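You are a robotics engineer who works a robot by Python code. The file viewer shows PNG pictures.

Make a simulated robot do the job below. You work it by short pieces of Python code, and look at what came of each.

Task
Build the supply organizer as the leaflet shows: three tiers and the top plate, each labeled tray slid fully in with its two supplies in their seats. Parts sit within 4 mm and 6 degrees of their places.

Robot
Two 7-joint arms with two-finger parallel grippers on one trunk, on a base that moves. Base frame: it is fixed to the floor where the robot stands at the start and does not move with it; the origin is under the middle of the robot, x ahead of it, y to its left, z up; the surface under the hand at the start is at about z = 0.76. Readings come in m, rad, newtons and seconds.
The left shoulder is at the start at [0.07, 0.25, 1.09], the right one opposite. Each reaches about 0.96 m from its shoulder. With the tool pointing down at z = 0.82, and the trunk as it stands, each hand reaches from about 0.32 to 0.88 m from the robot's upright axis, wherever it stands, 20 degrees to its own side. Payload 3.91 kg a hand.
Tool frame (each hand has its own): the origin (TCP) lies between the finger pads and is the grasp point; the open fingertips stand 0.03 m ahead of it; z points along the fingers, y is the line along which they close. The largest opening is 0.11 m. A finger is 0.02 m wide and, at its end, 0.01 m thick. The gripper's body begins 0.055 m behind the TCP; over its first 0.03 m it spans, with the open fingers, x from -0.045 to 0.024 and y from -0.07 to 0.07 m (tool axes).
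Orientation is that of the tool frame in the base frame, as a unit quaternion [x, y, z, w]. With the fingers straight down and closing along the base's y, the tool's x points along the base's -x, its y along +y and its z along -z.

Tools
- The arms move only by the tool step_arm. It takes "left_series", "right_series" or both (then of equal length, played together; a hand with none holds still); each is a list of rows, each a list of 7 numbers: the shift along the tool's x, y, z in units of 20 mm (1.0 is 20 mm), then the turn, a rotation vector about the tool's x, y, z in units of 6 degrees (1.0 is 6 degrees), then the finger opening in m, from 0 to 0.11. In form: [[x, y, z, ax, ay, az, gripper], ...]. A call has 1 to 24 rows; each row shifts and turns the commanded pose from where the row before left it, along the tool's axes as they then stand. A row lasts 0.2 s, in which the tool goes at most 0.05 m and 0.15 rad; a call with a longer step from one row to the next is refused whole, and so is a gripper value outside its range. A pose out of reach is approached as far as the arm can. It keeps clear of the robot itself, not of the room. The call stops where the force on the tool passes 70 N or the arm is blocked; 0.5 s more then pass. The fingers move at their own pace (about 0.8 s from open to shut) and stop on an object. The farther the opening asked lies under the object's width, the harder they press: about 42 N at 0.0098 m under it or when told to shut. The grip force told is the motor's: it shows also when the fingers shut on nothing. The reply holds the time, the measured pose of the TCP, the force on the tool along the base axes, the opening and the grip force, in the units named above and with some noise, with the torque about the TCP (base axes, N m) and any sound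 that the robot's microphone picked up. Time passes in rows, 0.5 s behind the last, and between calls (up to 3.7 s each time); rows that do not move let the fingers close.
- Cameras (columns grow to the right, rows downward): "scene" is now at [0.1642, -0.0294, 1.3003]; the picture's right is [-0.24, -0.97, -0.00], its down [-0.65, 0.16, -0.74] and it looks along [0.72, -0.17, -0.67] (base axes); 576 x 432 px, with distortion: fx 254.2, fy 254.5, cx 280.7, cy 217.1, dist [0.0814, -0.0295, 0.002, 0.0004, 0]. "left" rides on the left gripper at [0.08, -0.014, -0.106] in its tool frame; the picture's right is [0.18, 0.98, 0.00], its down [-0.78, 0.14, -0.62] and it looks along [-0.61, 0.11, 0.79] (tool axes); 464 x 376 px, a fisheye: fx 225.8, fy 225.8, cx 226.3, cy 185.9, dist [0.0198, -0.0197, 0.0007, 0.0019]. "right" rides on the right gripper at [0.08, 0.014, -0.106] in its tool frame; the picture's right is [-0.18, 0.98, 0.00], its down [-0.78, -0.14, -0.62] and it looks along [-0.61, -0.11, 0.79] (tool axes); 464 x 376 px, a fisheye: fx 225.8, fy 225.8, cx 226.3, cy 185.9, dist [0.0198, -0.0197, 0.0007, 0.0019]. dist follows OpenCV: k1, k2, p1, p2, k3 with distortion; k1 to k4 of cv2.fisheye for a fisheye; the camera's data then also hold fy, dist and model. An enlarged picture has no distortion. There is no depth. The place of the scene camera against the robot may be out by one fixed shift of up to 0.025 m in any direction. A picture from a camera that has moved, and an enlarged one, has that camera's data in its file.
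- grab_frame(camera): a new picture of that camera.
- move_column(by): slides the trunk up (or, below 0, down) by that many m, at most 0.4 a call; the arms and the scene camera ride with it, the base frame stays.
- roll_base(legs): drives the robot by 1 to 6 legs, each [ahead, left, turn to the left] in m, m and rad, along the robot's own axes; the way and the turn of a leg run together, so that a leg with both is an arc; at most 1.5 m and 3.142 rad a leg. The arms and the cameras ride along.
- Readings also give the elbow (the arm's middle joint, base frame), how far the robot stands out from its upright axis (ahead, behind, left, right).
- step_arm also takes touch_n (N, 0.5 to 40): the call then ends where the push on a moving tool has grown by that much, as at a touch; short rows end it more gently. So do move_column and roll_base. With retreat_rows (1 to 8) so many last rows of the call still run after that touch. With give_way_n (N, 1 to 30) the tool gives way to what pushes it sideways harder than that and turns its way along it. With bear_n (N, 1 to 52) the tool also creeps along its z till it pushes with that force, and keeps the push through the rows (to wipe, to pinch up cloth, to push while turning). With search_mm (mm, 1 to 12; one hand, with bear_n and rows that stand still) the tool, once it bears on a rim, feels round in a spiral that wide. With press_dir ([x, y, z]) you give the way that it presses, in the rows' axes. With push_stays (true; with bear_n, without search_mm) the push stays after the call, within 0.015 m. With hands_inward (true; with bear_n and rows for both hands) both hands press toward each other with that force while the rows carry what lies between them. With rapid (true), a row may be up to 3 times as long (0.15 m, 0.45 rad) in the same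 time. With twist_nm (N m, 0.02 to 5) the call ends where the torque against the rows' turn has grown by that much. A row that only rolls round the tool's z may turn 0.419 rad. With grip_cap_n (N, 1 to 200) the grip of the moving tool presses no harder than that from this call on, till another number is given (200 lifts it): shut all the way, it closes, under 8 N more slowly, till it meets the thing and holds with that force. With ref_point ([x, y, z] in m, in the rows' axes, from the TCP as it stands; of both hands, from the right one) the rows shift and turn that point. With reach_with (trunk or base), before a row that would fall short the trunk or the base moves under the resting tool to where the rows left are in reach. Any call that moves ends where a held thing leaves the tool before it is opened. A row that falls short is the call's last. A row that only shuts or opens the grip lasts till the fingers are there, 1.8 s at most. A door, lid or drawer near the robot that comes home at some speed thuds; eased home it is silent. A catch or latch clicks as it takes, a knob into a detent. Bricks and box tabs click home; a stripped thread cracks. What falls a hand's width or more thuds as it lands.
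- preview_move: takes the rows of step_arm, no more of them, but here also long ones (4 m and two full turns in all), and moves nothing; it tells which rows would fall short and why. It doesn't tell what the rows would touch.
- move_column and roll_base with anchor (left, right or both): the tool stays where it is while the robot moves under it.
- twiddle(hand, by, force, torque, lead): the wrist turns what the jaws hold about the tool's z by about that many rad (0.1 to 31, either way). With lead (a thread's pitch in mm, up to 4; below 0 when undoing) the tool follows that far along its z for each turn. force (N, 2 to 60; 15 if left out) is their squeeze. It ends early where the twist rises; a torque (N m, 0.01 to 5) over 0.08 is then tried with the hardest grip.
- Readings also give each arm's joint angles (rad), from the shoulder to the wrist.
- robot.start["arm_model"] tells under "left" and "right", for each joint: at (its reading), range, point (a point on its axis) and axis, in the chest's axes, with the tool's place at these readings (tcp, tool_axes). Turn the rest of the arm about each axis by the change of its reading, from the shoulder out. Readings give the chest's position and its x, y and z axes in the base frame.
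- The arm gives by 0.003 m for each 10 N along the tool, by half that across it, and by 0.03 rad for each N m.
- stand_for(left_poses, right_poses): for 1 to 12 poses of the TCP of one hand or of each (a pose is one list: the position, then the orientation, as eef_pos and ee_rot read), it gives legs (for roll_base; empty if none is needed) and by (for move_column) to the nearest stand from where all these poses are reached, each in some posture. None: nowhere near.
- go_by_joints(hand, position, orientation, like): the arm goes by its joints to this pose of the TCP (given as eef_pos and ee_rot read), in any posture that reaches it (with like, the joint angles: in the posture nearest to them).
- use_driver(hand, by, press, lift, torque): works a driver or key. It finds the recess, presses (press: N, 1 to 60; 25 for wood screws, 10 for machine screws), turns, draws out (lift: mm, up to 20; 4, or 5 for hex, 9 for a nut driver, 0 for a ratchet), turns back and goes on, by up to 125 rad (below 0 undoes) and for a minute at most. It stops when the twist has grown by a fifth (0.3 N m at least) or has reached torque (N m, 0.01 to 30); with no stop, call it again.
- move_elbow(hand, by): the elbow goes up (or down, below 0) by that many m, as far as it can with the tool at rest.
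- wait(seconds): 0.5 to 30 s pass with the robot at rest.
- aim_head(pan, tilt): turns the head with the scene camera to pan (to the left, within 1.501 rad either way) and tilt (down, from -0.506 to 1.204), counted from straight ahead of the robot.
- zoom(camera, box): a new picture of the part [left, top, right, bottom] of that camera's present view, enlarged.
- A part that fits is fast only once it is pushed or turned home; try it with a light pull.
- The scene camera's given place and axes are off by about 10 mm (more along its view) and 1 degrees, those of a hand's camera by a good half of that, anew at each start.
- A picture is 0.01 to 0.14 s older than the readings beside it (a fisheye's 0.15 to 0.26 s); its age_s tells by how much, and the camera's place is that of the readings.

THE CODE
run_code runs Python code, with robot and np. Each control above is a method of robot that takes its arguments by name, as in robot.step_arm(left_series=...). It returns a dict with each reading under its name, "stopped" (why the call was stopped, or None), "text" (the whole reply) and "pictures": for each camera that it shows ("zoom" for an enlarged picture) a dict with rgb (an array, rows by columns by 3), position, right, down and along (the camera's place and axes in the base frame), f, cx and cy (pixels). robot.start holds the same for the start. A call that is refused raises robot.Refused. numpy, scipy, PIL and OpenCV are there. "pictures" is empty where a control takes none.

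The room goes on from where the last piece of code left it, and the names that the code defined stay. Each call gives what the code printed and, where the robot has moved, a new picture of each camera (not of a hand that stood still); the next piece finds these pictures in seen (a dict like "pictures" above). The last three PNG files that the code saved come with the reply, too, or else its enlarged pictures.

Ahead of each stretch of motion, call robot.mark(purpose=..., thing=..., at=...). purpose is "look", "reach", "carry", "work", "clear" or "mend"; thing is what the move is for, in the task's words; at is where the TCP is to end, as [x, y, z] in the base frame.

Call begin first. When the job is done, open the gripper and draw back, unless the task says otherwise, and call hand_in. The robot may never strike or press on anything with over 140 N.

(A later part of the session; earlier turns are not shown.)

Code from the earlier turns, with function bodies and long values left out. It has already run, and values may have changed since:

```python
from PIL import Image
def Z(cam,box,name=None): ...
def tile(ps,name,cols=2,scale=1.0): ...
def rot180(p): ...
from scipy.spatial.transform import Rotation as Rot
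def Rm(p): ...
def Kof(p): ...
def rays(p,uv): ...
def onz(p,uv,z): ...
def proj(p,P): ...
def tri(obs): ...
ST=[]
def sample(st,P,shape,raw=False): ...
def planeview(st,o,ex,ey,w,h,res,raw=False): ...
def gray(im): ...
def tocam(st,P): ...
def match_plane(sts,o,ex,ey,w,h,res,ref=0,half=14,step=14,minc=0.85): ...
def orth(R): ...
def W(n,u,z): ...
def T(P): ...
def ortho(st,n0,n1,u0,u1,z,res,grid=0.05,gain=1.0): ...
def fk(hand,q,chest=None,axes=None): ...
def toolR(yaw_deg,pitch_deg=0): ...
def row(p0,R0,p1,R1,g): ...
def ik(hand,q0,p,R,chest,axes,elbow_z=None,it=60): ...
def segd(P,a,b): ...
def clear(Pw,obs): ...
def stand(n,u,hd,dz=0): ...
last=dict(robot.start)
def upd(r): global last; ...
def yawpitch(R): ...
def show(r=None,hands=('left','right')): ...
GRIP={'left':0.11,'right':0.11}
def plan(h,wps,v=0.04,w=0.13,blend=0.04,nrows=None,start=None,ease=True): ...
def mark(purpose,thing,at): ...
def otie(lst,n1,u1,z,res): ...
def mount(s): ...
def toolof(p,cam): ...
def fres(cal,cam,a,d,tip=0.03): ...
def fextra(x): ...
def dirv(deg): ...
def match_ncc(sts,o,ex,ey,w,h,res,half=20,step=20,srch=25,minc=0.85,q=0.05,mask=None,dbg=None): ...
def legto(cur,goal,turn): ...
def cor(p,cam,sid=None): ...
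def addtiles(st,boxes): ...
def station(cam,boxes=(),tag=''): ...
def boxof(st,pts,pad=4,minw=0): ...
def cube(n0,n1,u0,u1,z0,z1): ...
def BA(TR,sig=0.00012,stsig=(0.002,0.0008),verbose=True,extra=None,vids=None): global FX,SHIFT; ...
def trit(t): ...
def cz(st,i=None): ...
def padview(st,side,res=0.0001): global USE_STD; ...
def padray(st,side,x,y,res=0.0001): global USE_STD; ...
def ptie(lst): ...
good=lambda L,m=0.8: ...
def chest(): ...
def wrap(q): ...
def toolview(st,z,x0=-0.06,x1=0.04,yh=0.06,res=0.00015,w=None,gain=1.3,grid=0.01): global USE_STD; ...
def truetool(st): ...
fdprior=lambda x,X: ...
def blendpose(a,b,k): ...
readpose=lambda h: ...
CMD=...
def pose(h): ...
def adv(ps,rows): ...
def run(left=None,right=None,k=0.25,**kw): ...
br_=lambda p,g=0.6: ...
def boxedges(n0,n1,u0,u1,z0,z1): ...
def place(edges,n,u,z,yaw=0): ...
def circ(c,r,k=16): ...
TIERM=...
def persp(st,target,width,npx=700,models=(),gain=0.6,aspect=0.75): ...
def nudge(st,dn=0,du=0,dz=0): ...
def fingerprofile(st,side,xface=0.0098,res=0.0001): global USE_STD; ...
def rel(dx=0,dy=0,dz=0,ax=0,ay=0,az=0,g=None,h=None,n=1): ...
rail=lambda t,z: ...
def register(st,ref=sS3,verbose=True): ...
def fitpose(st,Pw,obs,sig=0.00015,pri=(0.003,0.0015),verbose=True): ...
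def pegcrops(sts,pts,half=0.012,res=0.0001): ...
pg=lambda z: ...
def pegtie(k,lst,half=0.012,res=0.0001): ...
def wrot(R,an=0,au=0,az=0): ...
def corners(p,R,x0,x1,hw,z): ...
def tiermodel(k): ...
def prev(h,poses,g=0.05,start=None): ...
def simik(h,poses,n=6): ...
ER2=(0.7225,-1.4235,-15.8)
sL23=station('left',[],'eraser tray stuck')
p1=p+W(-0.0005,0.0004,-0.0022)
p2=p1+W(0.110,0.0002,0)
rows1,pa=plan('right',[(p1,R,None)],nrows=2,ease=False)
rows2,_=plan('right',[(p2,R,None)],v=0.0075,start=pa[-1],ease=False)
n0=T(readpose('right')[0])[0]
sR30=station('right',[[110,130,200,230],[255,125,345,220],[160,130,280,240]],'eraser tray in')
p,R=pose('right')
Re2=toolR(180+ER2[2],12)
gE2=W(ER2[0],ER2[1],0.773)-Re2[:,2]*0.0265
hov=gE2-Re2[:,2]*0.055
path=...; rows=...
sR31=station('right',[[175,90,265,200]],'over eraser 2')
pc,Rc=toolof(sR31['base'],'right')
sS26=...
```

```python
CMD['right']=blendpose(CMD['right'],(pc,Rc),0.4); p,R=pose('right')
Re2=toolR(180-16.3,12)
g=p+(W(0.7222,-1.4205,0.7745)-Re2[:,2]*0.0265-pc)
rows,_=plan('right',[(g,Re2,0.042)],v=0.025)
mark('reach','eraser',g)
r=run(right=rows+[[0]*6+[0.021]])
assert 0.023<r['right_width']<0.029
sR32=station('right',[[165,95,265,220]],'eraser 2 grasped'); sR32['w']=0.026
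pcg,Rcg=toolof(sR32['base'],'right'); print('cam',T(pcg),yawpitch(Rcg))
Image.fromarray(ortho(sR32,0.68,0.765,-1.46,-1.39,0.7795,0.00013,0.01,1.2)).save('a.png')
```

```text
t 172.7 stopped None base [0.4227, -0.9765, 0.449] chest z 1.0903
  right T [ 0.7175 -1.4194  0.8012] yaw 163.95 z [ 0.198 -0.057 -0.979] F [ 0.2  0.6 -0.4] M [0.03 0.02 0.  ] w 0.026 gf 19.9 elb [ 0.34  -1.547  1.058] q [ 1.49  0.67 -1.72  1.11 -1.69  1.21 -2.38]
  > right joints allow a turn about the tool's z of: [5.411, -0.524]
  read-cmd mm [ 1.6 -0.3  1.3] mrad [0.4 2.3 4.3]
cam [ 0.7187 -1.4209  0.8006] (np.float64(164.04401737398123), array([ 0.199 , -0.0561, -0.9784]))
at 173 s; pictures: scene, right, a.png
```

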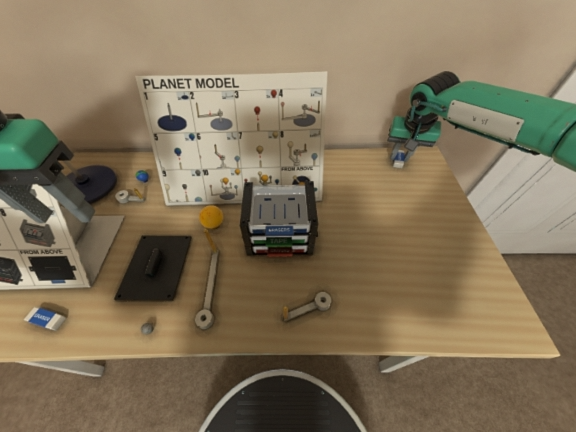

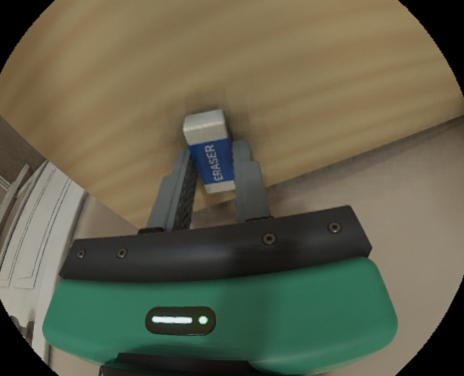

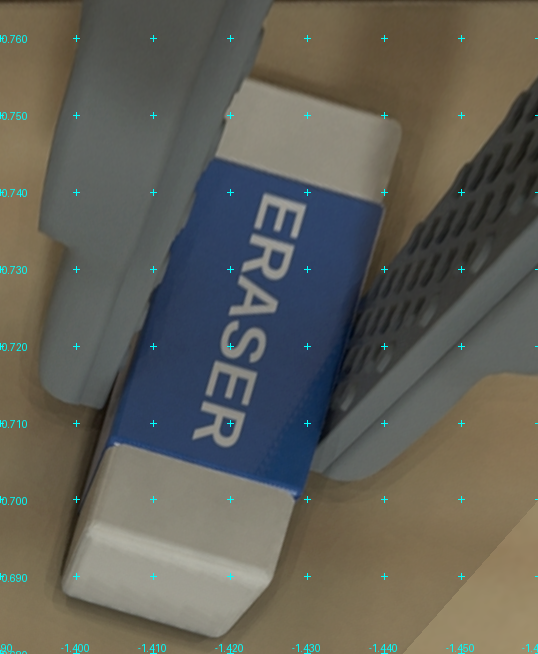

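```python
ein=Rcg.T@(W(0.7229,-1.4218,0.7793)-pcg); print(ein)
p,R=pose('right')
Rp=Rot.from_euler('z',16.5+0.05,degrees=True).as_matrix()@Rcg
hov=W(0.4675,-1.0943,0.886)-Rp@ein
rows,path=plan('right',[(p-R[:,2]*0.09,R,None),(W(0.52,-1.24,0.965),toolR(175,12),None),(hov+W(0,-0.004,0.05),Rp,None),(hov,Rp,None)],v=0.048,w=0.14,blend=0.035)
print(len(rows)); print(np.array([T(pp+RR@ein) for pp,RR in path]).round(3).T)
mark('carry','eraser',hov-[0,0,0.018])
r=run(right=rows)
sR33=station('right',[[165,95,265,220],[170,70,340,200],[240,90,340,200]],'eraser 2 hover'); sR33['w']=0.026
pc,Rc=toolof(sR33['base'],'right'); ep=T(pc+Rc@ein); print('cam',T(pc),yawpitch(Rc),'eraser',ep)
tile([ortho(sR33,0.415,0.52,-1.135,-1.005,ep[2],0.00016,0.01,1.3),ortho(sR33,0.415,0.52,-1.135,-1.005,0.8545,0.00016,0.01,1.3)],'a.png')
```

```text
[0.0002 0.0003 0.0217]
14
[[ 0.716  0.707  0.687  0.658  0.628  0.598  0.568  0.539  0.516  0.499  0.483  0.469  0.468  0.468]
 [-1.419 -1.415 -1.4   -1.371 -1.342 -1.312 -1.283 -1.253 -1.218 -1.178 -1.137 -1.102 -1.096 -1.094]
 [ 0.802  0.844  0.872  0.886  0.899  0.912  0.925  0.937  0.942  0.94   0.938  0.927  0.901  0.886]]
t 176.6 stopped None base [0.4227, -0.9765, 0.449] chest z 1.0935
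  right T [ 0.4645 -1.0965  0.9064] yaw -179.22 z [ 0.209  0.004 -0.978] F [ 0.6 -0.6 -1.1] M [-0.   -0.03  0.02] w 0.026 gf 19.6 elb [ 0.383 -1.464  1.137] q [ 1.69  0.43 -1.7   1.98 -1.72  1.45 -1.6 ]
  > right joints allow a turn about the tool's z of: [4.712, -1.396]
  read-cmd mm [ 1.3 -1.9 -0.9] mrad [ 0.3 -2.2  3.2]
cam [ 0.4651 -1.0962  0.9071] (np.float64(-179.4262106762491), array([ 0.21  ,  0.0013, -0.9777])) eraser [ 0.4695 -1.096   0.8859]
at 177 s; pictures: scene, right, a.png
```

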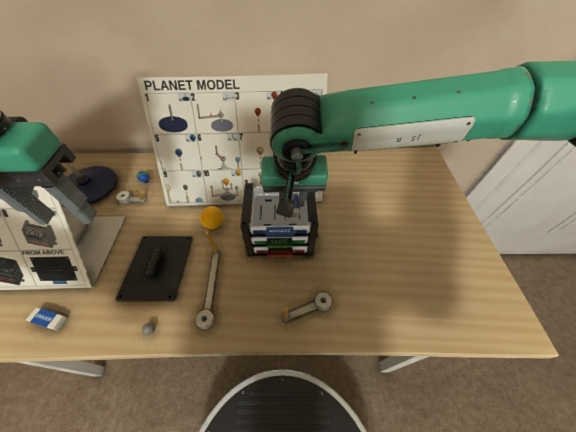

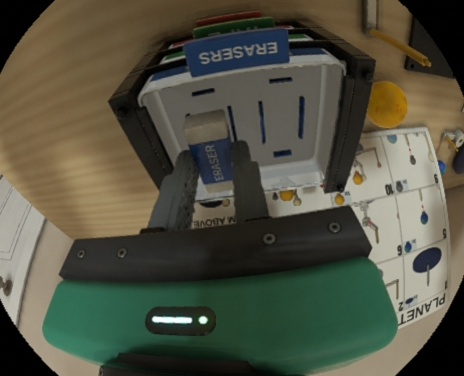

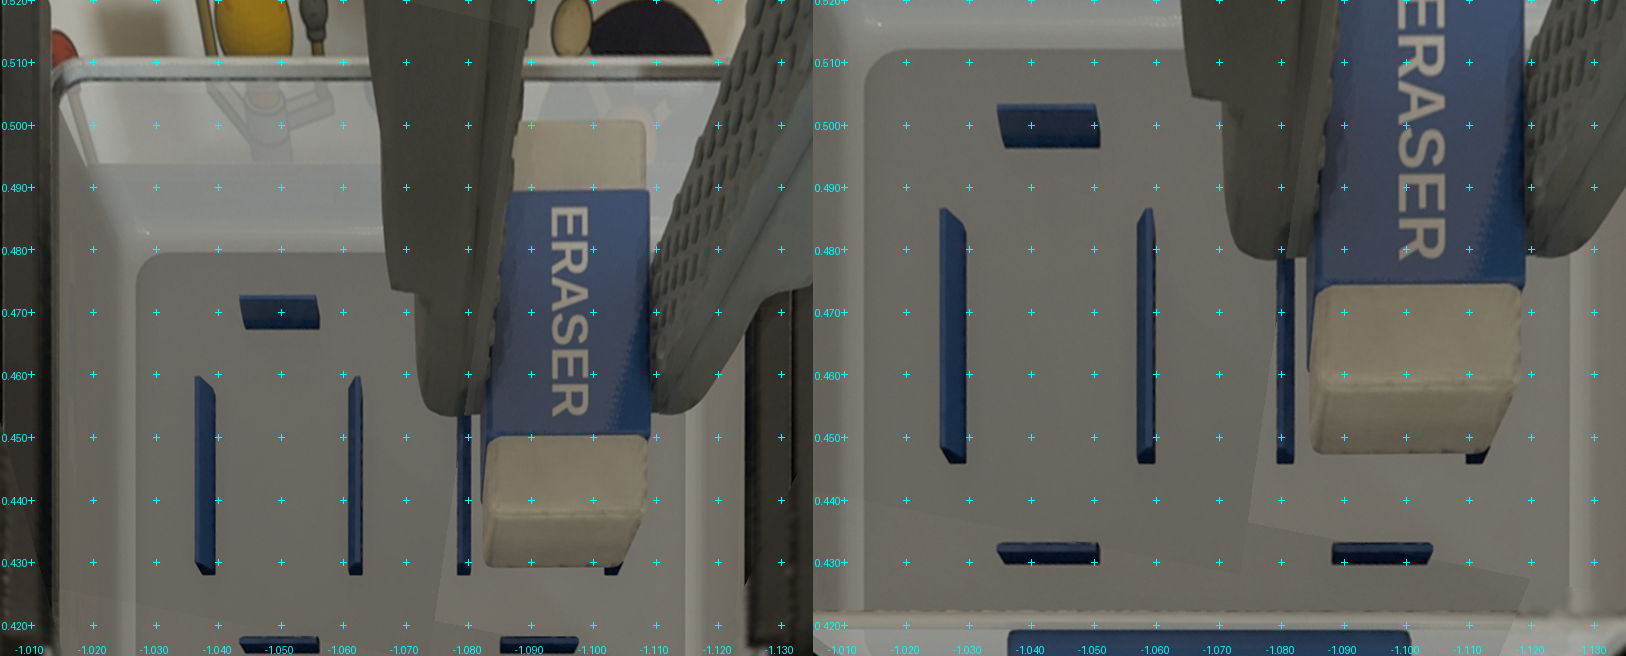

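```python
p,R=pose('right')
p1=p+W(-0.0023,-0.0003,-0.006); R1=wrot(R,az=-0.008)
rows1,pa=plan('right',[(p1,R1,None)],nrows=2,ease=False)
rows2,_=plan('right',[(p1-[0,0,0.016],R1,None)],nrows=5,start=pa[-1],ease=False)
z0=last['right_eef_pos'][2]
r=run(right=rows1+rows2,touch_n=3)
print('descended',z0-r['right_eef_pos'][2])
sR34=station('right',[[165,95,265,220],[150,70,340,215]],'eraser 2 down'); sR34['w']=0.026
pc,Rc=toolof(sR34['base'],'right'); ep=T(pc+Rc@ein); print('eraser',ep)
tile([ortho(sR34,0.415,0.52,-1.135,-1.005,0.8505,0.00016,0.01,1.5)],'a.png',cols=1)
```

```text
t 178.6 stopped stopped in row 7 (right hand): the force on the tool changed by as much as was asked; the commanded pose now lies on the row's line, as far along as the tool got base [0.4227, -0.9765, 0.449] chest z 1.0935
  right T [ 0.4624 -1.0949  0.8877] yaw -179.80 z [ 0.206 -0.001 -0.979] F [0.6 0.4 0. ] M [ 0.06  0.   -0.02] w 0.026 gf 19.6 elb [ 0.389 -1.462  1.124] q [ 1.66  0.43 -1.72  1.98 -1.75  1.44 -1.58]
  > right joints allow a turn about the tool's z of: [4.712, -1.396]
  > stopped in row 7 (right hand): the force on the tool changed by as much as was asked; the commanded pose now lies on the row's line, as far along as the tool got
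  read-cmd mm [1.2 0.6 2.6] mrad [-2.1  1.2 -0.1]
descended 0.01869999999999994
eraser [ 0.4662 -1.0955  0.8658]
at 179 s; pictures: scene, right, a.png
```

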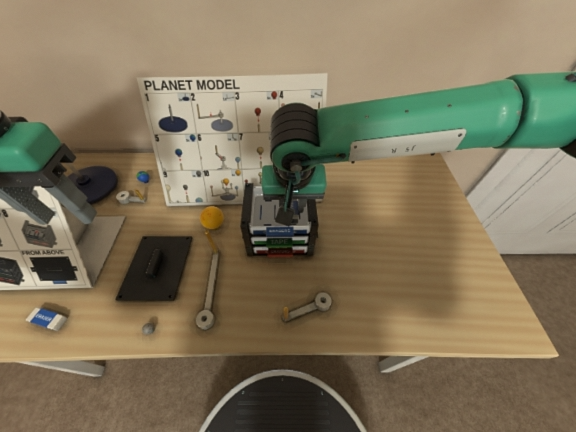

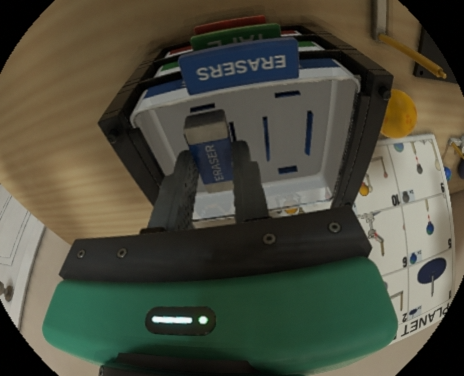

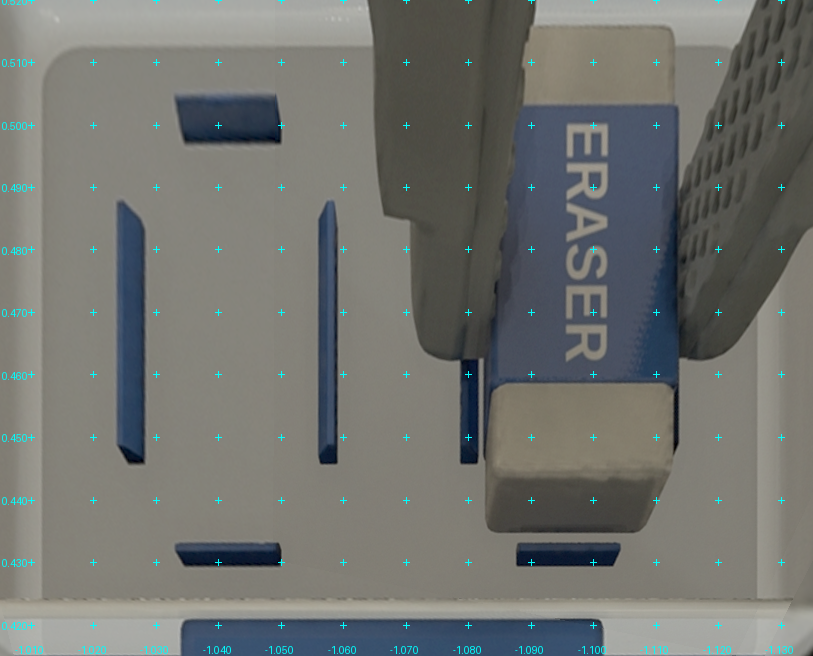

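```python
p,R=pose('right')
parkR=W(0.36,-1.36,1.045)
rows,path=plan('right',[(p+W(-0.008,0,0.075),R,0.031),(parkR,toolR(180),0.07)],v=0.045,w=0.14,blend=0.035)
for r_,(pp,_) in zip(rows,path): r_[6]=0.031 if pp[2]<0.945 else 0.07
print(len(rows))
mark('clear','eraser',parkR)
r=run(right=[[0]*6+[0.031]]+rows)
sS27=station('scene',[[232,165,332,262],[245,180,315,235],[160,120,250,210],[230,65,310,135],[140,70,240,140],[15,295,80,340],[105,228,200,308]],'eraser 2 in'); register(sS27)
sL24=station('left',[[305,60,355,110],[175,60,275,165],[35,170,150,260],[20,230,85,300]],'park2'); register(sL24)
tile([ortho(sS27,0.385,0.535,-1.15,-0.975,0.868,0.00028,0.01,1.3),ortho(sL24,0.23,0.31,-0.655,-0.555,0.7785,0.00016,0.01,1.2),ortho(sS27,0.23,0.31,-0.655,-0.555,0.7785,0.00016,0.01,1.2)],'a.png',cols=3)
tile([ortho(st,0.285,0.475,-0.865,-0.705,0.7665,0.00028,0.01,1.9) for st in (sL24,sS27)],'b.png')
```

```text
10
t 182.1 stopped None base [0.4227, -0.9765, 0.449] chest z 1.0937
  right T [ 0.3586 -1.3598  1.0463] yaw -179.96 z [-0.003 -0.003 -1.   ] F [ 0.3  0.9 -0.2] M [-0.02  0.01  0.04] w 0.0698 gf 0.0 elb [ 0.179 -1.676  1.152] q [ 1.9   1.17 -1.48  2.24 -1.23  1.79 -2.03]
  > right joints allow a turn about the tool's z of: [5.061, -0.873]
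  read-cmd mm [-1.4  0.2  1.3] mrad [-3.4  2.9  0.7]
station 89 sift 418 ncc 195
st 89 n 195 corr [-1.3 -0.4 -0.9 -0.  -0.1  0.3] med mrad 0.07032909078157676
station 90 sift 247 ncc 68
st 90 n 68 corr [-3.7  0.6 -2.4 -1.3  2.9 -0.9] med mrad 0.05655232292914021
at 182 s; pictures: scene, right, a.png, b.png
```

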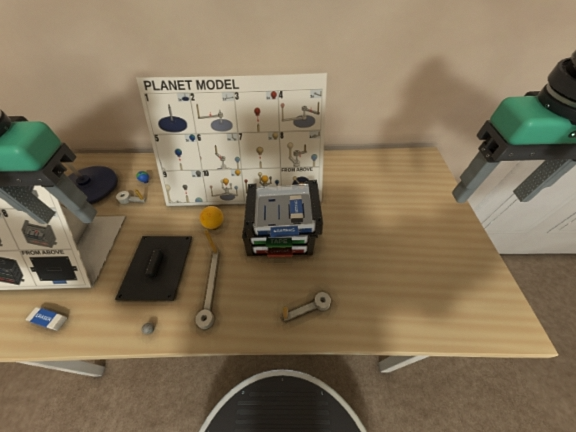

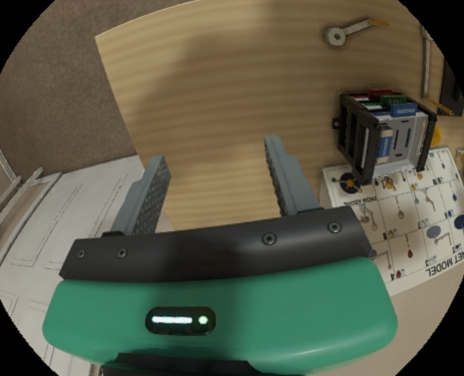

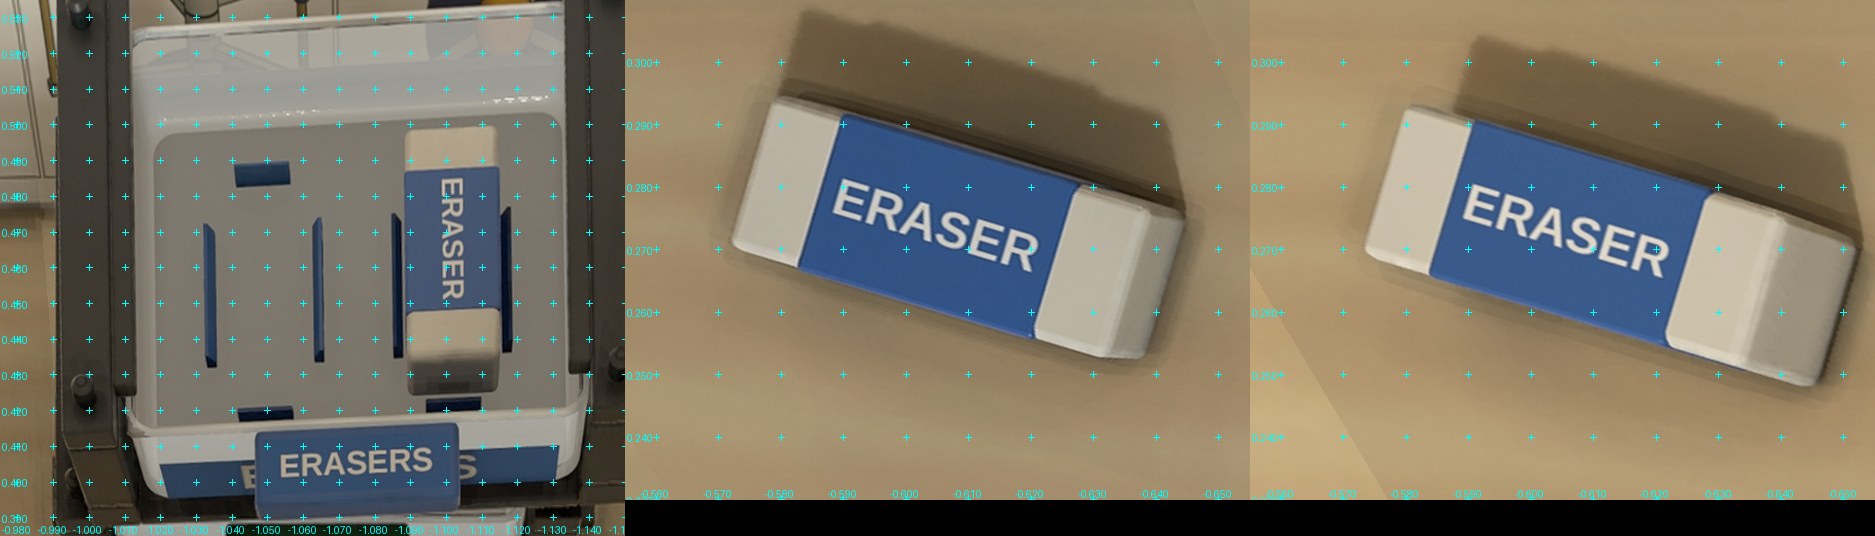

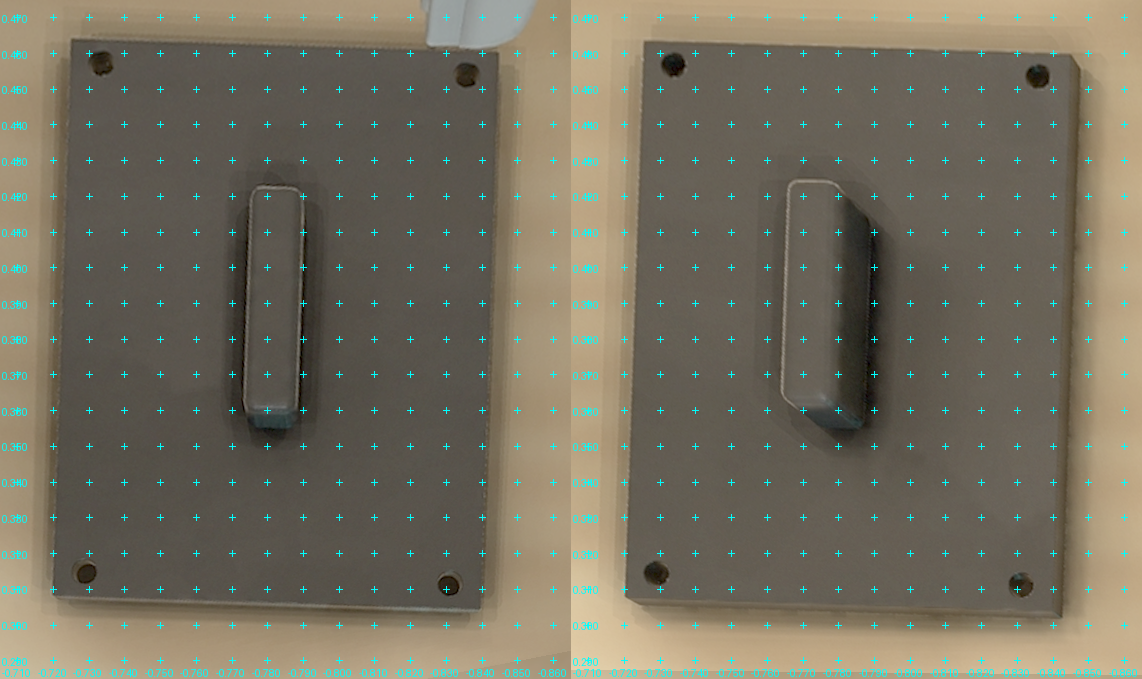

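```python
C3=cube(0.395,0.535,-1.16,-0.975,0.76,0.90)
sS28=station('scene',[[160,120,250,210],[230,65,310,135],[140,70,240,140]],'after')
b=boxof(sS28,C3); print(b)
x0,y0,x1,y1=b; xm=(x0+x1)/2; ym=(y0+y1)/2
addtiles(sS28,[[x0,y0,xm+6,ym+6],[xm-6,y0,x1,ym+6],[x0,ym-6,xm+6,y1],[xm-6,ym-6,x1,y1]])
print(register(sS28))
sL28=station('left',[[35,170,150,260],[20,230,85,300]],'after'); sL28['w']=GRIP['left']
b=boxof(sL28,C3); print(b); x0,y0,x1,y1=b; xm=(x0+x1)/2; ym=(y0+y1)/2
addtiles(sL28,[[x0,y0,xm+6,ym+6],[xm-6,y0,x1,ym+6],[x0,ym-6,xm+6,y1],[xm-6,ym-6,x1,y1]])
sR28=station('right',[[320,150,464,290]],'after'); sR28['w']=GRIP['right']
b=boxof(sR28,C3); print(b); x0,y0,x1,y1=b; xm=(x0+x1)/2; ym=(y0+y1)/2
addtiles(sR28,[[x0,y0,xm+6,ym+6],[xm-6,y0,x1,ym+6],[x0,ym-6,xm+6,y1],[xm-6,ym-6,x1,y1]])
for s in (sL28,sR28):
    try: print(register(s))
    except Exception as e: print('reg fail',e)
tg=W(0.466,-1.0632,0.85)
for s,nm in((sS28,'a.png'),(sL28,'b.png'),(sR28,'c.png')):
    Image.fromarray(persp(s,tg,0.26,1300,gain=0.7)).save(nm)
```

```text
[np.float64(228.4289503902341), np.float64(169.3605521381004), np.float64(333.3461531702206), np.float64(264.1429782778467)]
station 91 sift 360 ncc 184
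st 91 n 184 corr [-0.7 -0.7 -0.4  0.1 -0.4 -0.2] med mrad 0.07691986983841557
None
[np.float64(2.1851166841786096), np.float64(98.6588783432334), np.float64(127.50009509361044), np.float64(213.27400995552958)]
[np.float64(326.37290179328045), np.float64(83.73238806896194), np.float64(455.3378932052493), np.float64(198.9540988246162)]
station 92 sift 235 ncc 72
st 92 n 72 corr [-3.9  0.7 -2.5 -1.3  3.  -0.8] med mrad 0.08086590150995226
None
station 93 sift 265 ncc 166
st 93 n 166 corr [-1.6 -2.3 -2.9 -3.1  2.6  0.2] med mrad 0.12758073270262327
None
at 182 s; pictures: a.png, b.png, c.png
```

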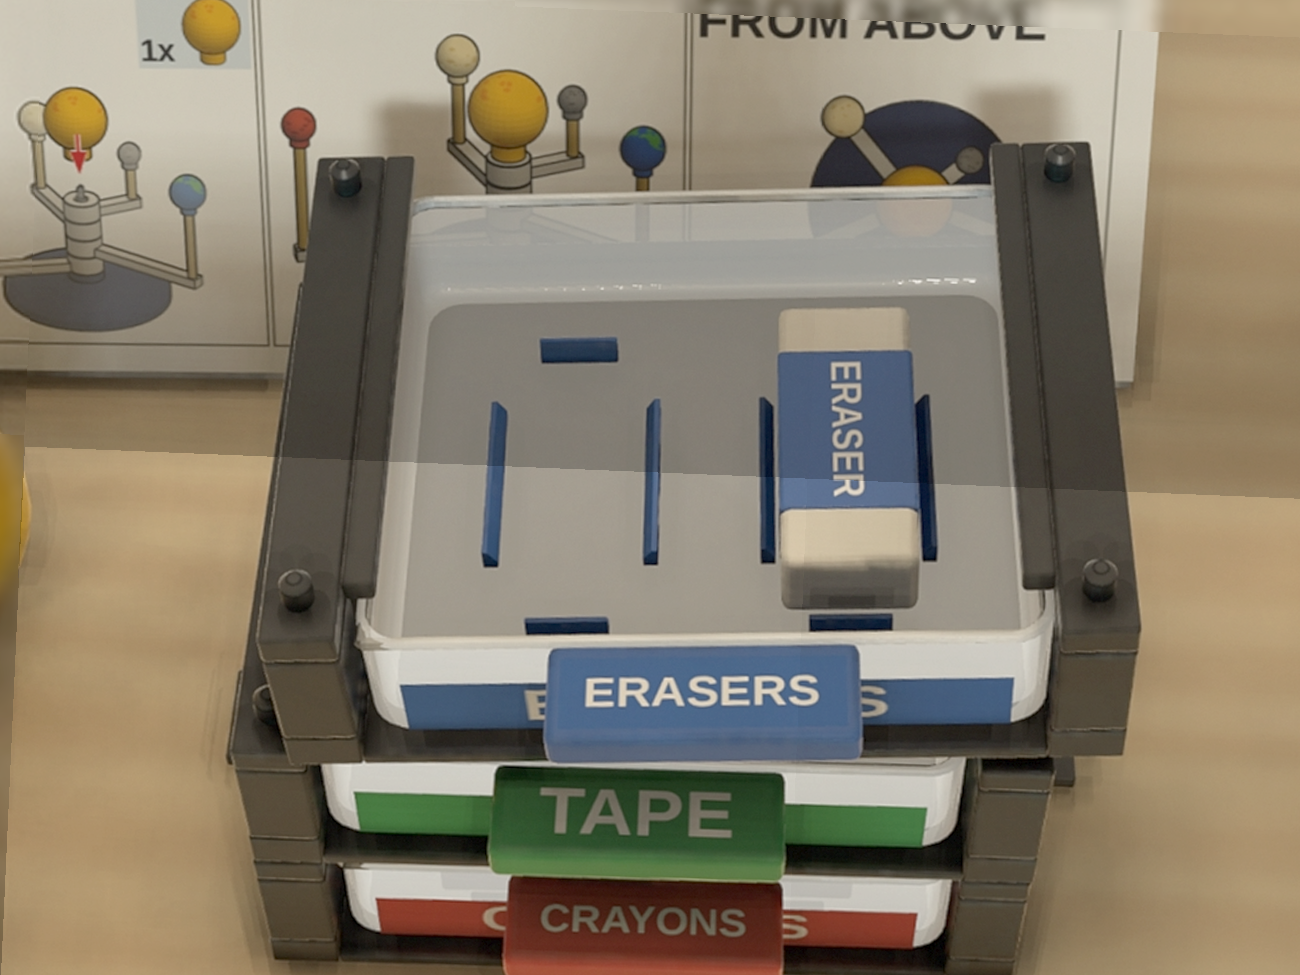

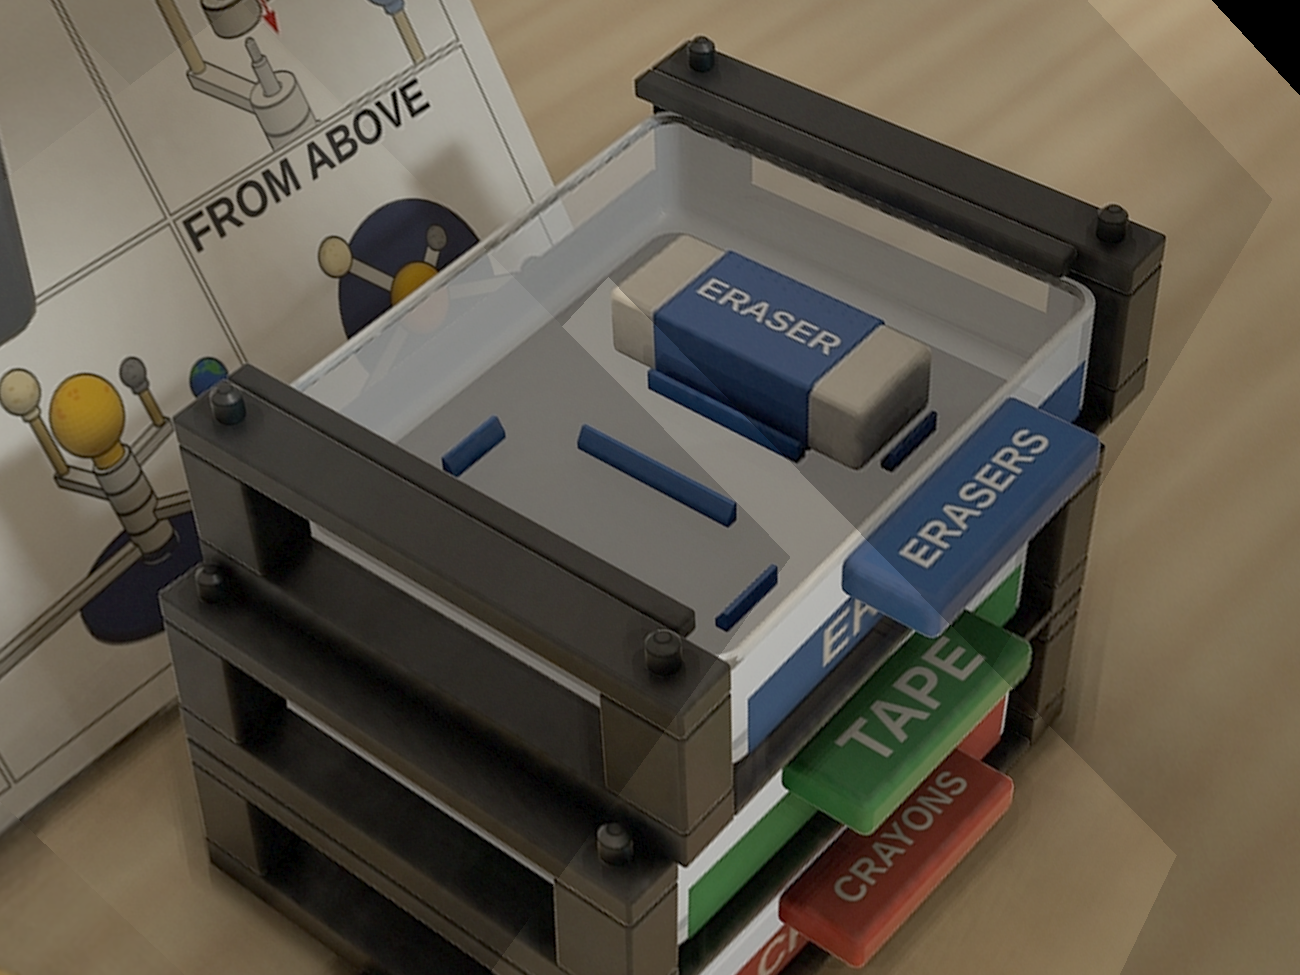

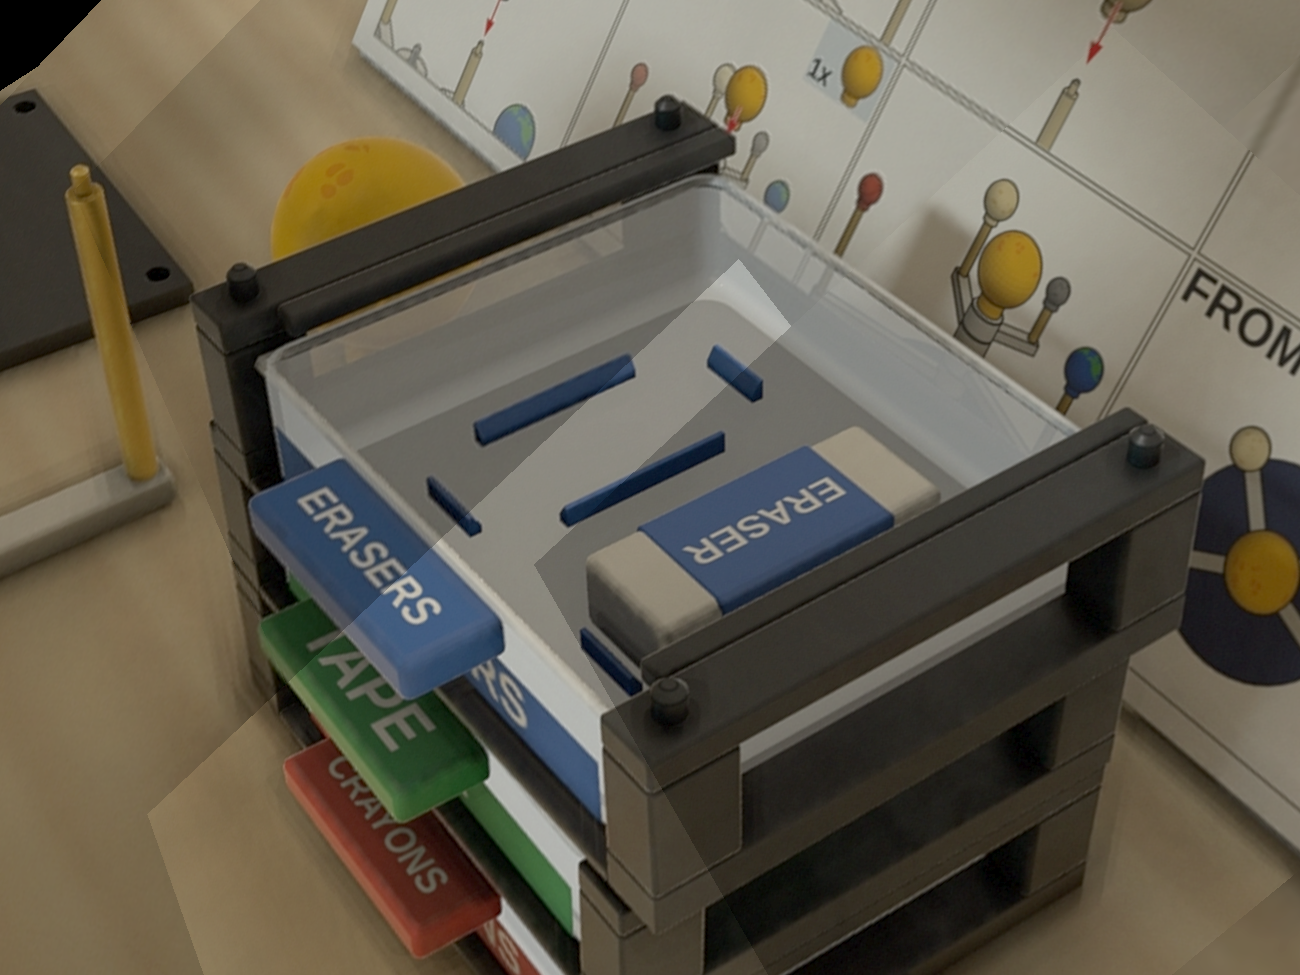

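```python
PTS=[(0.518,-1.003,0.890),(0.4158,-1.003,0.890),(0.4158,-1.146,0.896),(0.518,-1.146,0.896),(0.4153,-0.9921,0.8487),(0.5181,-0.9921,0.8487)]
tile(pegcrops([sS28,sL28,sR28],PTS),'a.png',6,1.35)
```

```text
at 182 s; pictures: a.png
```

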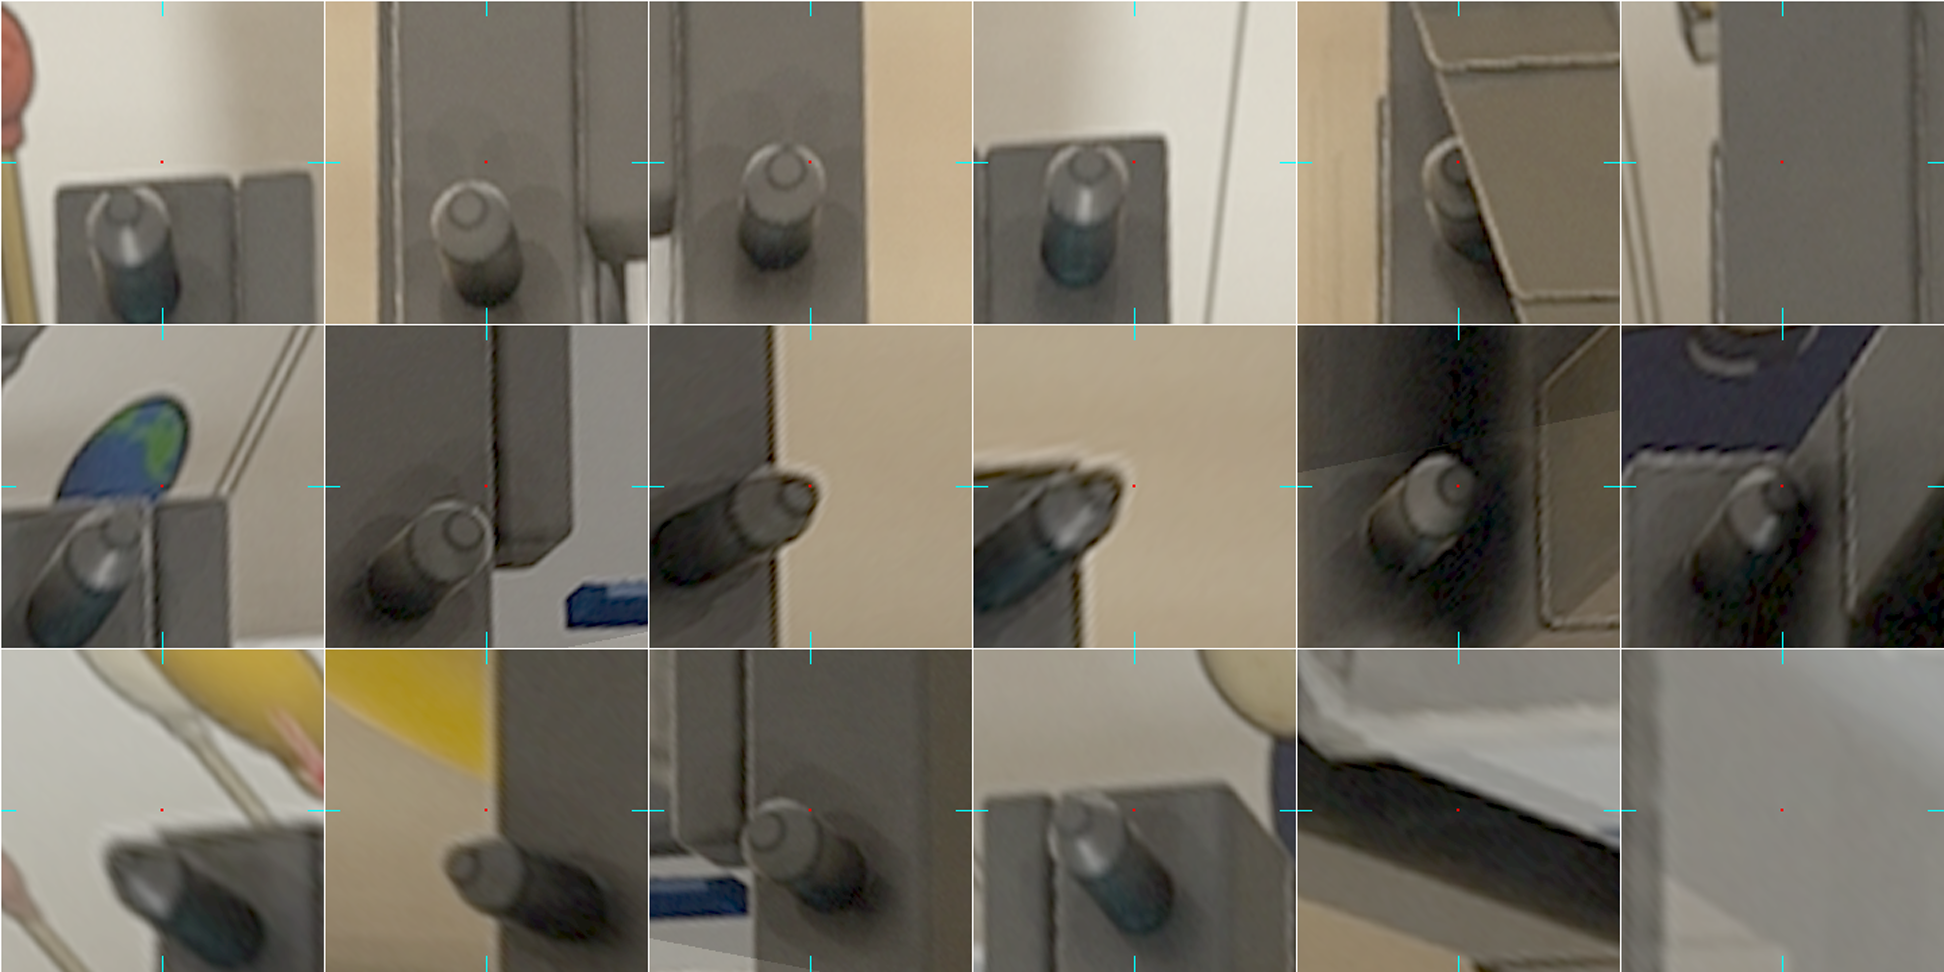

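```python
obs={0:[(124,208),(121,534),(127,861)],1:[(467,209),(462,533),(463,862)],2:[(787,168),(798,495),(765,830)],3:[(1088,164),(1102,491),(1072,823)],4:[(1455,167),(1455,488)]}
res3={}
for k,l in obs.items():
    lst=[(s,((x-324*k)/1.35,(y-324*i)/1.35)) for i,(s,(x,y)) in enumerate(zip([sS28,sL28,sR28],l))]
    res3[k]=trit(pegtie(k,lst)); print(k,res3[k])
print(TIERM[:60] if len(TIERM)<80 else len(TIERM))
```

```text
0 (array([ 0.5146, -1.0001,  0.8898]), [0.14, 0.05, 0.16])
1 (array([ 0.4122, -1.0014,  0.89  ]), [0.25, 0.2, 0.25])
2 (array([ 0.4141, -1.1437,  0.8973]), [0.42, 0.32, 0.46])
3 (array([ 0.5164, -1.1422,  0.8971]), [0.29, 0.12, 0.3])
4 (array([ 0.4151, -0.9919,  0.8486]), [0.09, 0.09])
113
at 182 s; pictures: none, as the robot has not moved
```

```python
for s in ST[-62:]:
    if s['cam']!='scene':
        p,R=toolof(s['base'],s['cam']); x=T(R[:,0]+W(0,0,0))-T(W(0,0,0)) if False else None
        print(s['id'],s['cam'],s['tag'],T(p).round(4),s.get('w'))
print(last['text'][:1500])
b=boxof(sS28,cube(0.22,0.47,-0.86,-0.52,0.76,0.79)); print(b)
x0,y0,x1,y1=b; xm=(x0+x1)/2; ym=(y0+y1)/2
addtiles(sS28,[[x0,y0,xm+6,ym+6],[xm-6,y0,x1,ym+6],[x0,ym-6,xm+6,y1],[xm-6,ym-6,x1,y1]])
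Image.fromarray(ortho(sS28,0.2,0.48,-0.88,-0.50,0.775,0.0003)).save('a.png')
```

```text
32 right box A hover [ 0.4662 -1.0966  0.8508] 0.033
33 right box A down [ 0.4701 -1.0972  0.8075] 0.033
35 right over tier 2 [ 0.5149 -1.3797  0.8617] 0.044
37 right tier 2 grasped [ 0.5152 -1.3807  0.7977] 0.02
38 right tier 2 hover [ 0.4685 -1.1361  0.859 ] 0.02
40 left tier 2 hover [ 0.3213 -0.7878  0.9987] None
42 left tier 2 down [ 0.3212 -0.7877  0.9986] None
43 left tier 2 pressed [ 0.3209 -0.7871  0.9986] None
45 right over tape tray [ 0.3115 -1.3344  0.8517] 0.075
46 left tier 2 in [ 0.3217 -0.7879  1.    ] None
48 right tape tray grasped [ 0.3131 -1.3313  0.8056] 0.055
49 left tape tray pre [ 0.3203 -0.7871  0.9992] None
50 right tape tray pre [ 0.2737 -1.0685  0.8526] 0.055
52 right tape tray in [ 0.3999 -1.0691  0.8524] 0.055
53 left tape1 [ 0.3204 -0.7871  0.9992] None
54 right over tape 2 [ 0.7015 -1.5037  0.8523] 0.062
56 right tape 2 grasped [ 0.7238 -1.5105  0.7976] 0.04
57 right tape 2 hover [ 0.4668 -1.0871  0.865 ] 0.04
60 right tape 2 down [ 0.4675 -1.0841  0.8509] 0.04
61 left tape 2 down [ 0.3218 -0.7874  1.0006] None
64 right over tier 3 [ 0.6675 -1.3638  0.8631] 0.04
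65 left over tape 1 [ 0.2828 -0.4858  0.8506] 0.062
66 left tape 1 hover [ 0.4707 -1.0372  0.8623] 0.04
68 left tape 1 down [ 0.4681 -1.0378  0.8429] 0.04
70 right over tier 3 [ 0.6676 -1.3634  0.8614] 0.04
72 left tier 3 hover [ 0.3343 -0.7831  1.0445] None
74 left tier 3 down [ 0.3343 -0.7831  1.0446] None
75 right over eraser tray [ 0.2582 -1.4632  0.8473] 0.075
77 left tier 3 in [ 0.3324 -0.7849  1.0452] None
78 right eraser tray grasped [ 0.2576 -1.4629  0.8059] 0.055
79 left eraser tray pre [ 0.3334 -0.7832  1.0437] None
80 right eraser tray pre [ 0.2732 -1.0677  0.8951] 0.055
81 right eraser tray in [ 0.291  -1.0693  0.8959] 0.055
82 left eraser tray stuck [ 0.3335 -0.7832  1.0436] None
83 right eraser tray in [ 0.3959 -1.069   0.8914] 0.055
84 right over eraser 2 [ 0.7081 -1.4188  0.8538] 0.046
86 right eraser 2 grasped [ 0.7187 -1.4209  0.8006] 0.026
87 right eraser 2 hover [ 0.4651 -1.0962  0.9071] 0.026
88 right eraser 2 down [ 0.4619 -1.0957  0.8871] 0.026
90 left park2 [ 0.3347 -0.7838  1.0452] None
92 left after [ 0.3347 -0.7838  1.0452] 0.046
93 right after [ 0.3574 -1.3615  1.0475] 0.07
time: 182.1
left_eef_pos: [0.6457, -0.5583, 1.0454]
left_ee_rot: [-0.227, 0.974, -0.002, 0.0]
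left_ft_force: [-0.3, -0.1, 0.7]
left_torque: [-0.01, 0.0, -0.03]
left_width: 0.0456
left_grasp_force: 0.1
left_joint angles: [1.791, 1.157, -1.332, 2.327, -1.196, 1.817, -1.908]
left_elbow: [0.373, -0.3225, 1.1344]
right_eef_pos: [0.9221, -1.0618, 1.0463]
right_ee_rot: [-0.227, 0.974, -0.002, -0.001]
right_ft_force: [-0.1, 0.9, -0.2]
right_torque: [-0.02, 0.0, 0.04]
right_width: 0.0698
right_grasp_force: 0.0
right_joint angles: [1.899, 1.171, -1.485, 2.244, -1.225, 1.789, -2.03]
right_elbow: [0.9006, -1.4247, 1.1523]
right joints allow a turn about the tool's z of: [5.061, -0.873]
trunk travel left (down, up): [-0.529, 0.411]
robot x, y, heading: [0.4227, -0.9765, 0.449]
stands out: [0.464, 0.29, 0.681, 0.683]
chest position: [0.4244, -0.9737, 1.0937]
chest axes: [[0.8993, 0.4374, -0.0028], [-0.4374, 0.8993, 0.0], [0.0025, 0.0012, 1.0]]
head pan, tilt: [-0.002, 0.93]
[np.float64(0.0), np.float64(223.280485488184), np.float64(203.0774681451045), np.float64(354.6099519254176)]
at 182 s; pictures: a.png
```

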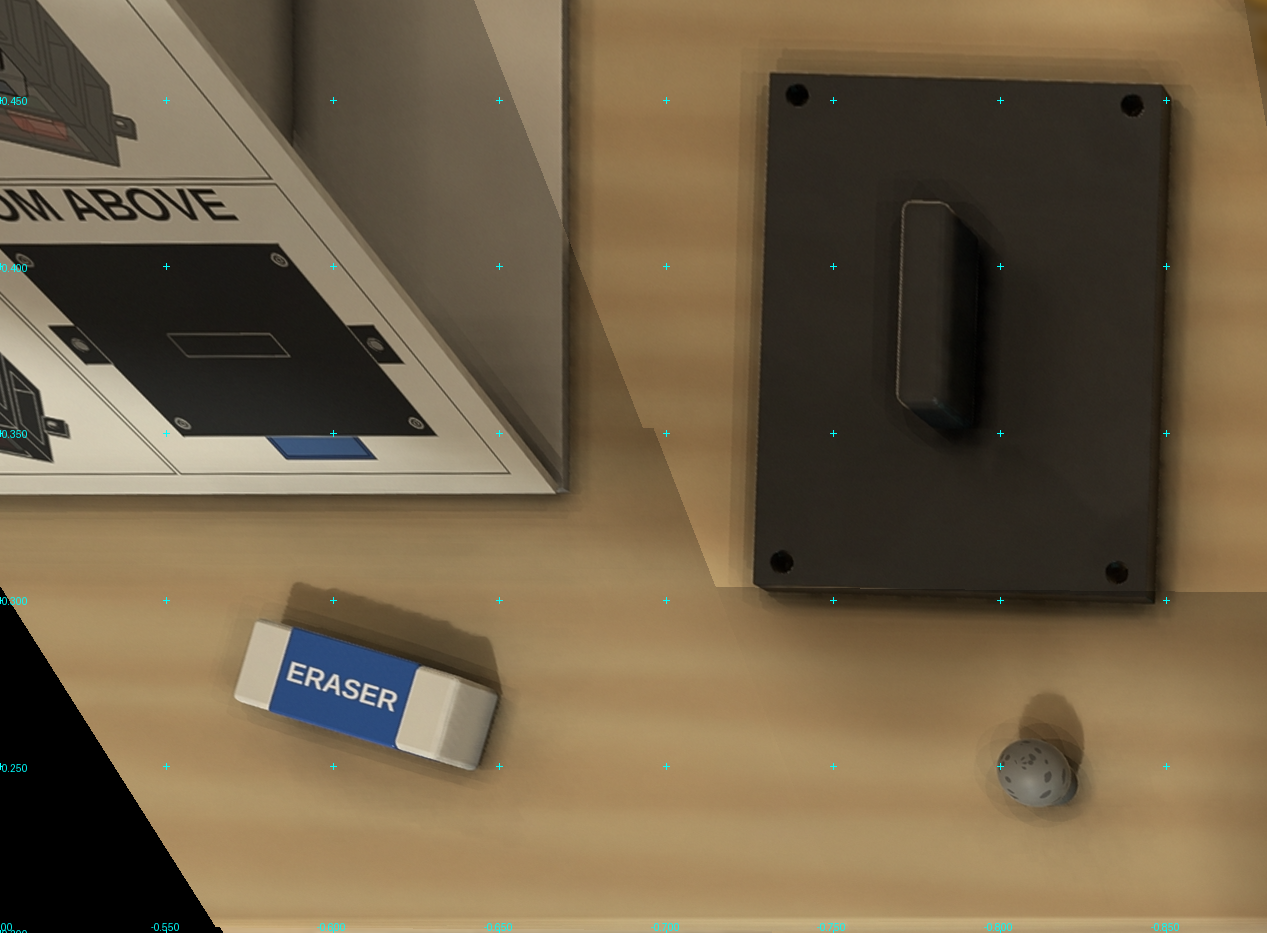

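```python
PEG0=np.array([[0.0514,0.0713,0],[-0.0514,0.0713,0],[-0.0514,-0.0713,0],[0.0514,-0.0713,0]])
def fit3(d):
    ks=sorted(d); A=PEG0[ks]; B=np.array([d[k] for k in ks]); r,_=Rot.align_vectors(B-B.mean(0),A-A.mean(0)); c=B.mean(0)-r.apply(A.mean(0))
    print('centre',c.round(4),'rot deg (n,u,z)',np.degrees(r.as_rotvec()).round(2),'res mm',(np.linalg.norm(r.apply(A)+c-B,axis=1)*1e3).round(2)); return c,r
c3,r3=fit3({k:res3[k][0] for k in range(4)})
GL=np.array([0,0.0685,0.0075]); g3=c3+r3.apply(GL); print(g3)
```

```text
centre [ 0.4643 -1.0718  0.8936] rot deg (n,u,z) [-2.94  0.09  0.76] res mm [0.22 0.23 0.23 0.32]
[ 0.4634 -1.0031  0.8975]
at 182 s; pictures: none, as the robot has not moved
```

```python
Rg3=wrot(toolR(180),*r3.as_rotvec())
pg3=W(*(g3+[0.002,-0.0015,0]))
mark('mend','tier',pg3)
rows,path=plan('left',[(pg3+np.array([0,0,0.075]),Rg3,0.036),(pg3+np.array([0,0,0.028]),Rg3,0.036)],blend=0.03)
print(len(rows)); print(np.array([T(p) for p,_ in path]).round(3))
run(left=rows)
sL29=station('left',[[150,130,310,260],[150,220,310,350]],'over left rail'); sL29['w']=0.036
Image.fromarray(toolview(sL29,0.042,w=0.036,x0=-0.07,x1=0.07,yh=0.05)).save('a.png')
print(T(toolof(sL29['base'],'left')[0]))
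```

```text
10
[[ 0.344 -0.802  1.04 ]
 [ 0.362 -0.832  1.03 ]
 [ 0.38  -0.861  1.02 ]
 [ 0.398 -0.891  1.01 ]
 [ 0.416 -0.921  1.   ]
 [ 0.433 -0.951  0.99 ]
 [ 0.451 -0.981  0.98 ]
 [ 0.464 -1.002  0.962]
 [ 0.465 -1.005  0.938]
 [ 0.465 -1.005  0.926]]
t 185.3 stopped None base [0.4227, -0.9765, 0.449] chest z 1.0916
  left T [ 0.4645 -1.0043  0.9255] yaw -179.49 z [ 0.002 -0.056 -0.998] F [-0.3  0.4  0. ] M [-0.02  0.02 -0.02] w 0.0363 gf 0.1 elb [ 0.375 -0.634  1.098] q [ 1.58  0.52 -1.52  1.91 -1.54  1.56 -1.74]
  > left joints allow a turn about the tool's z of: [1.222, -4.712]
  read-cmd mm [-0.9  0.3 -0. ] mrad [-4.4 -3.1 -4.2]
[ 0.4661 -1.0025  0.9258]
at 185 s; pictures: scene, left, a.png
```

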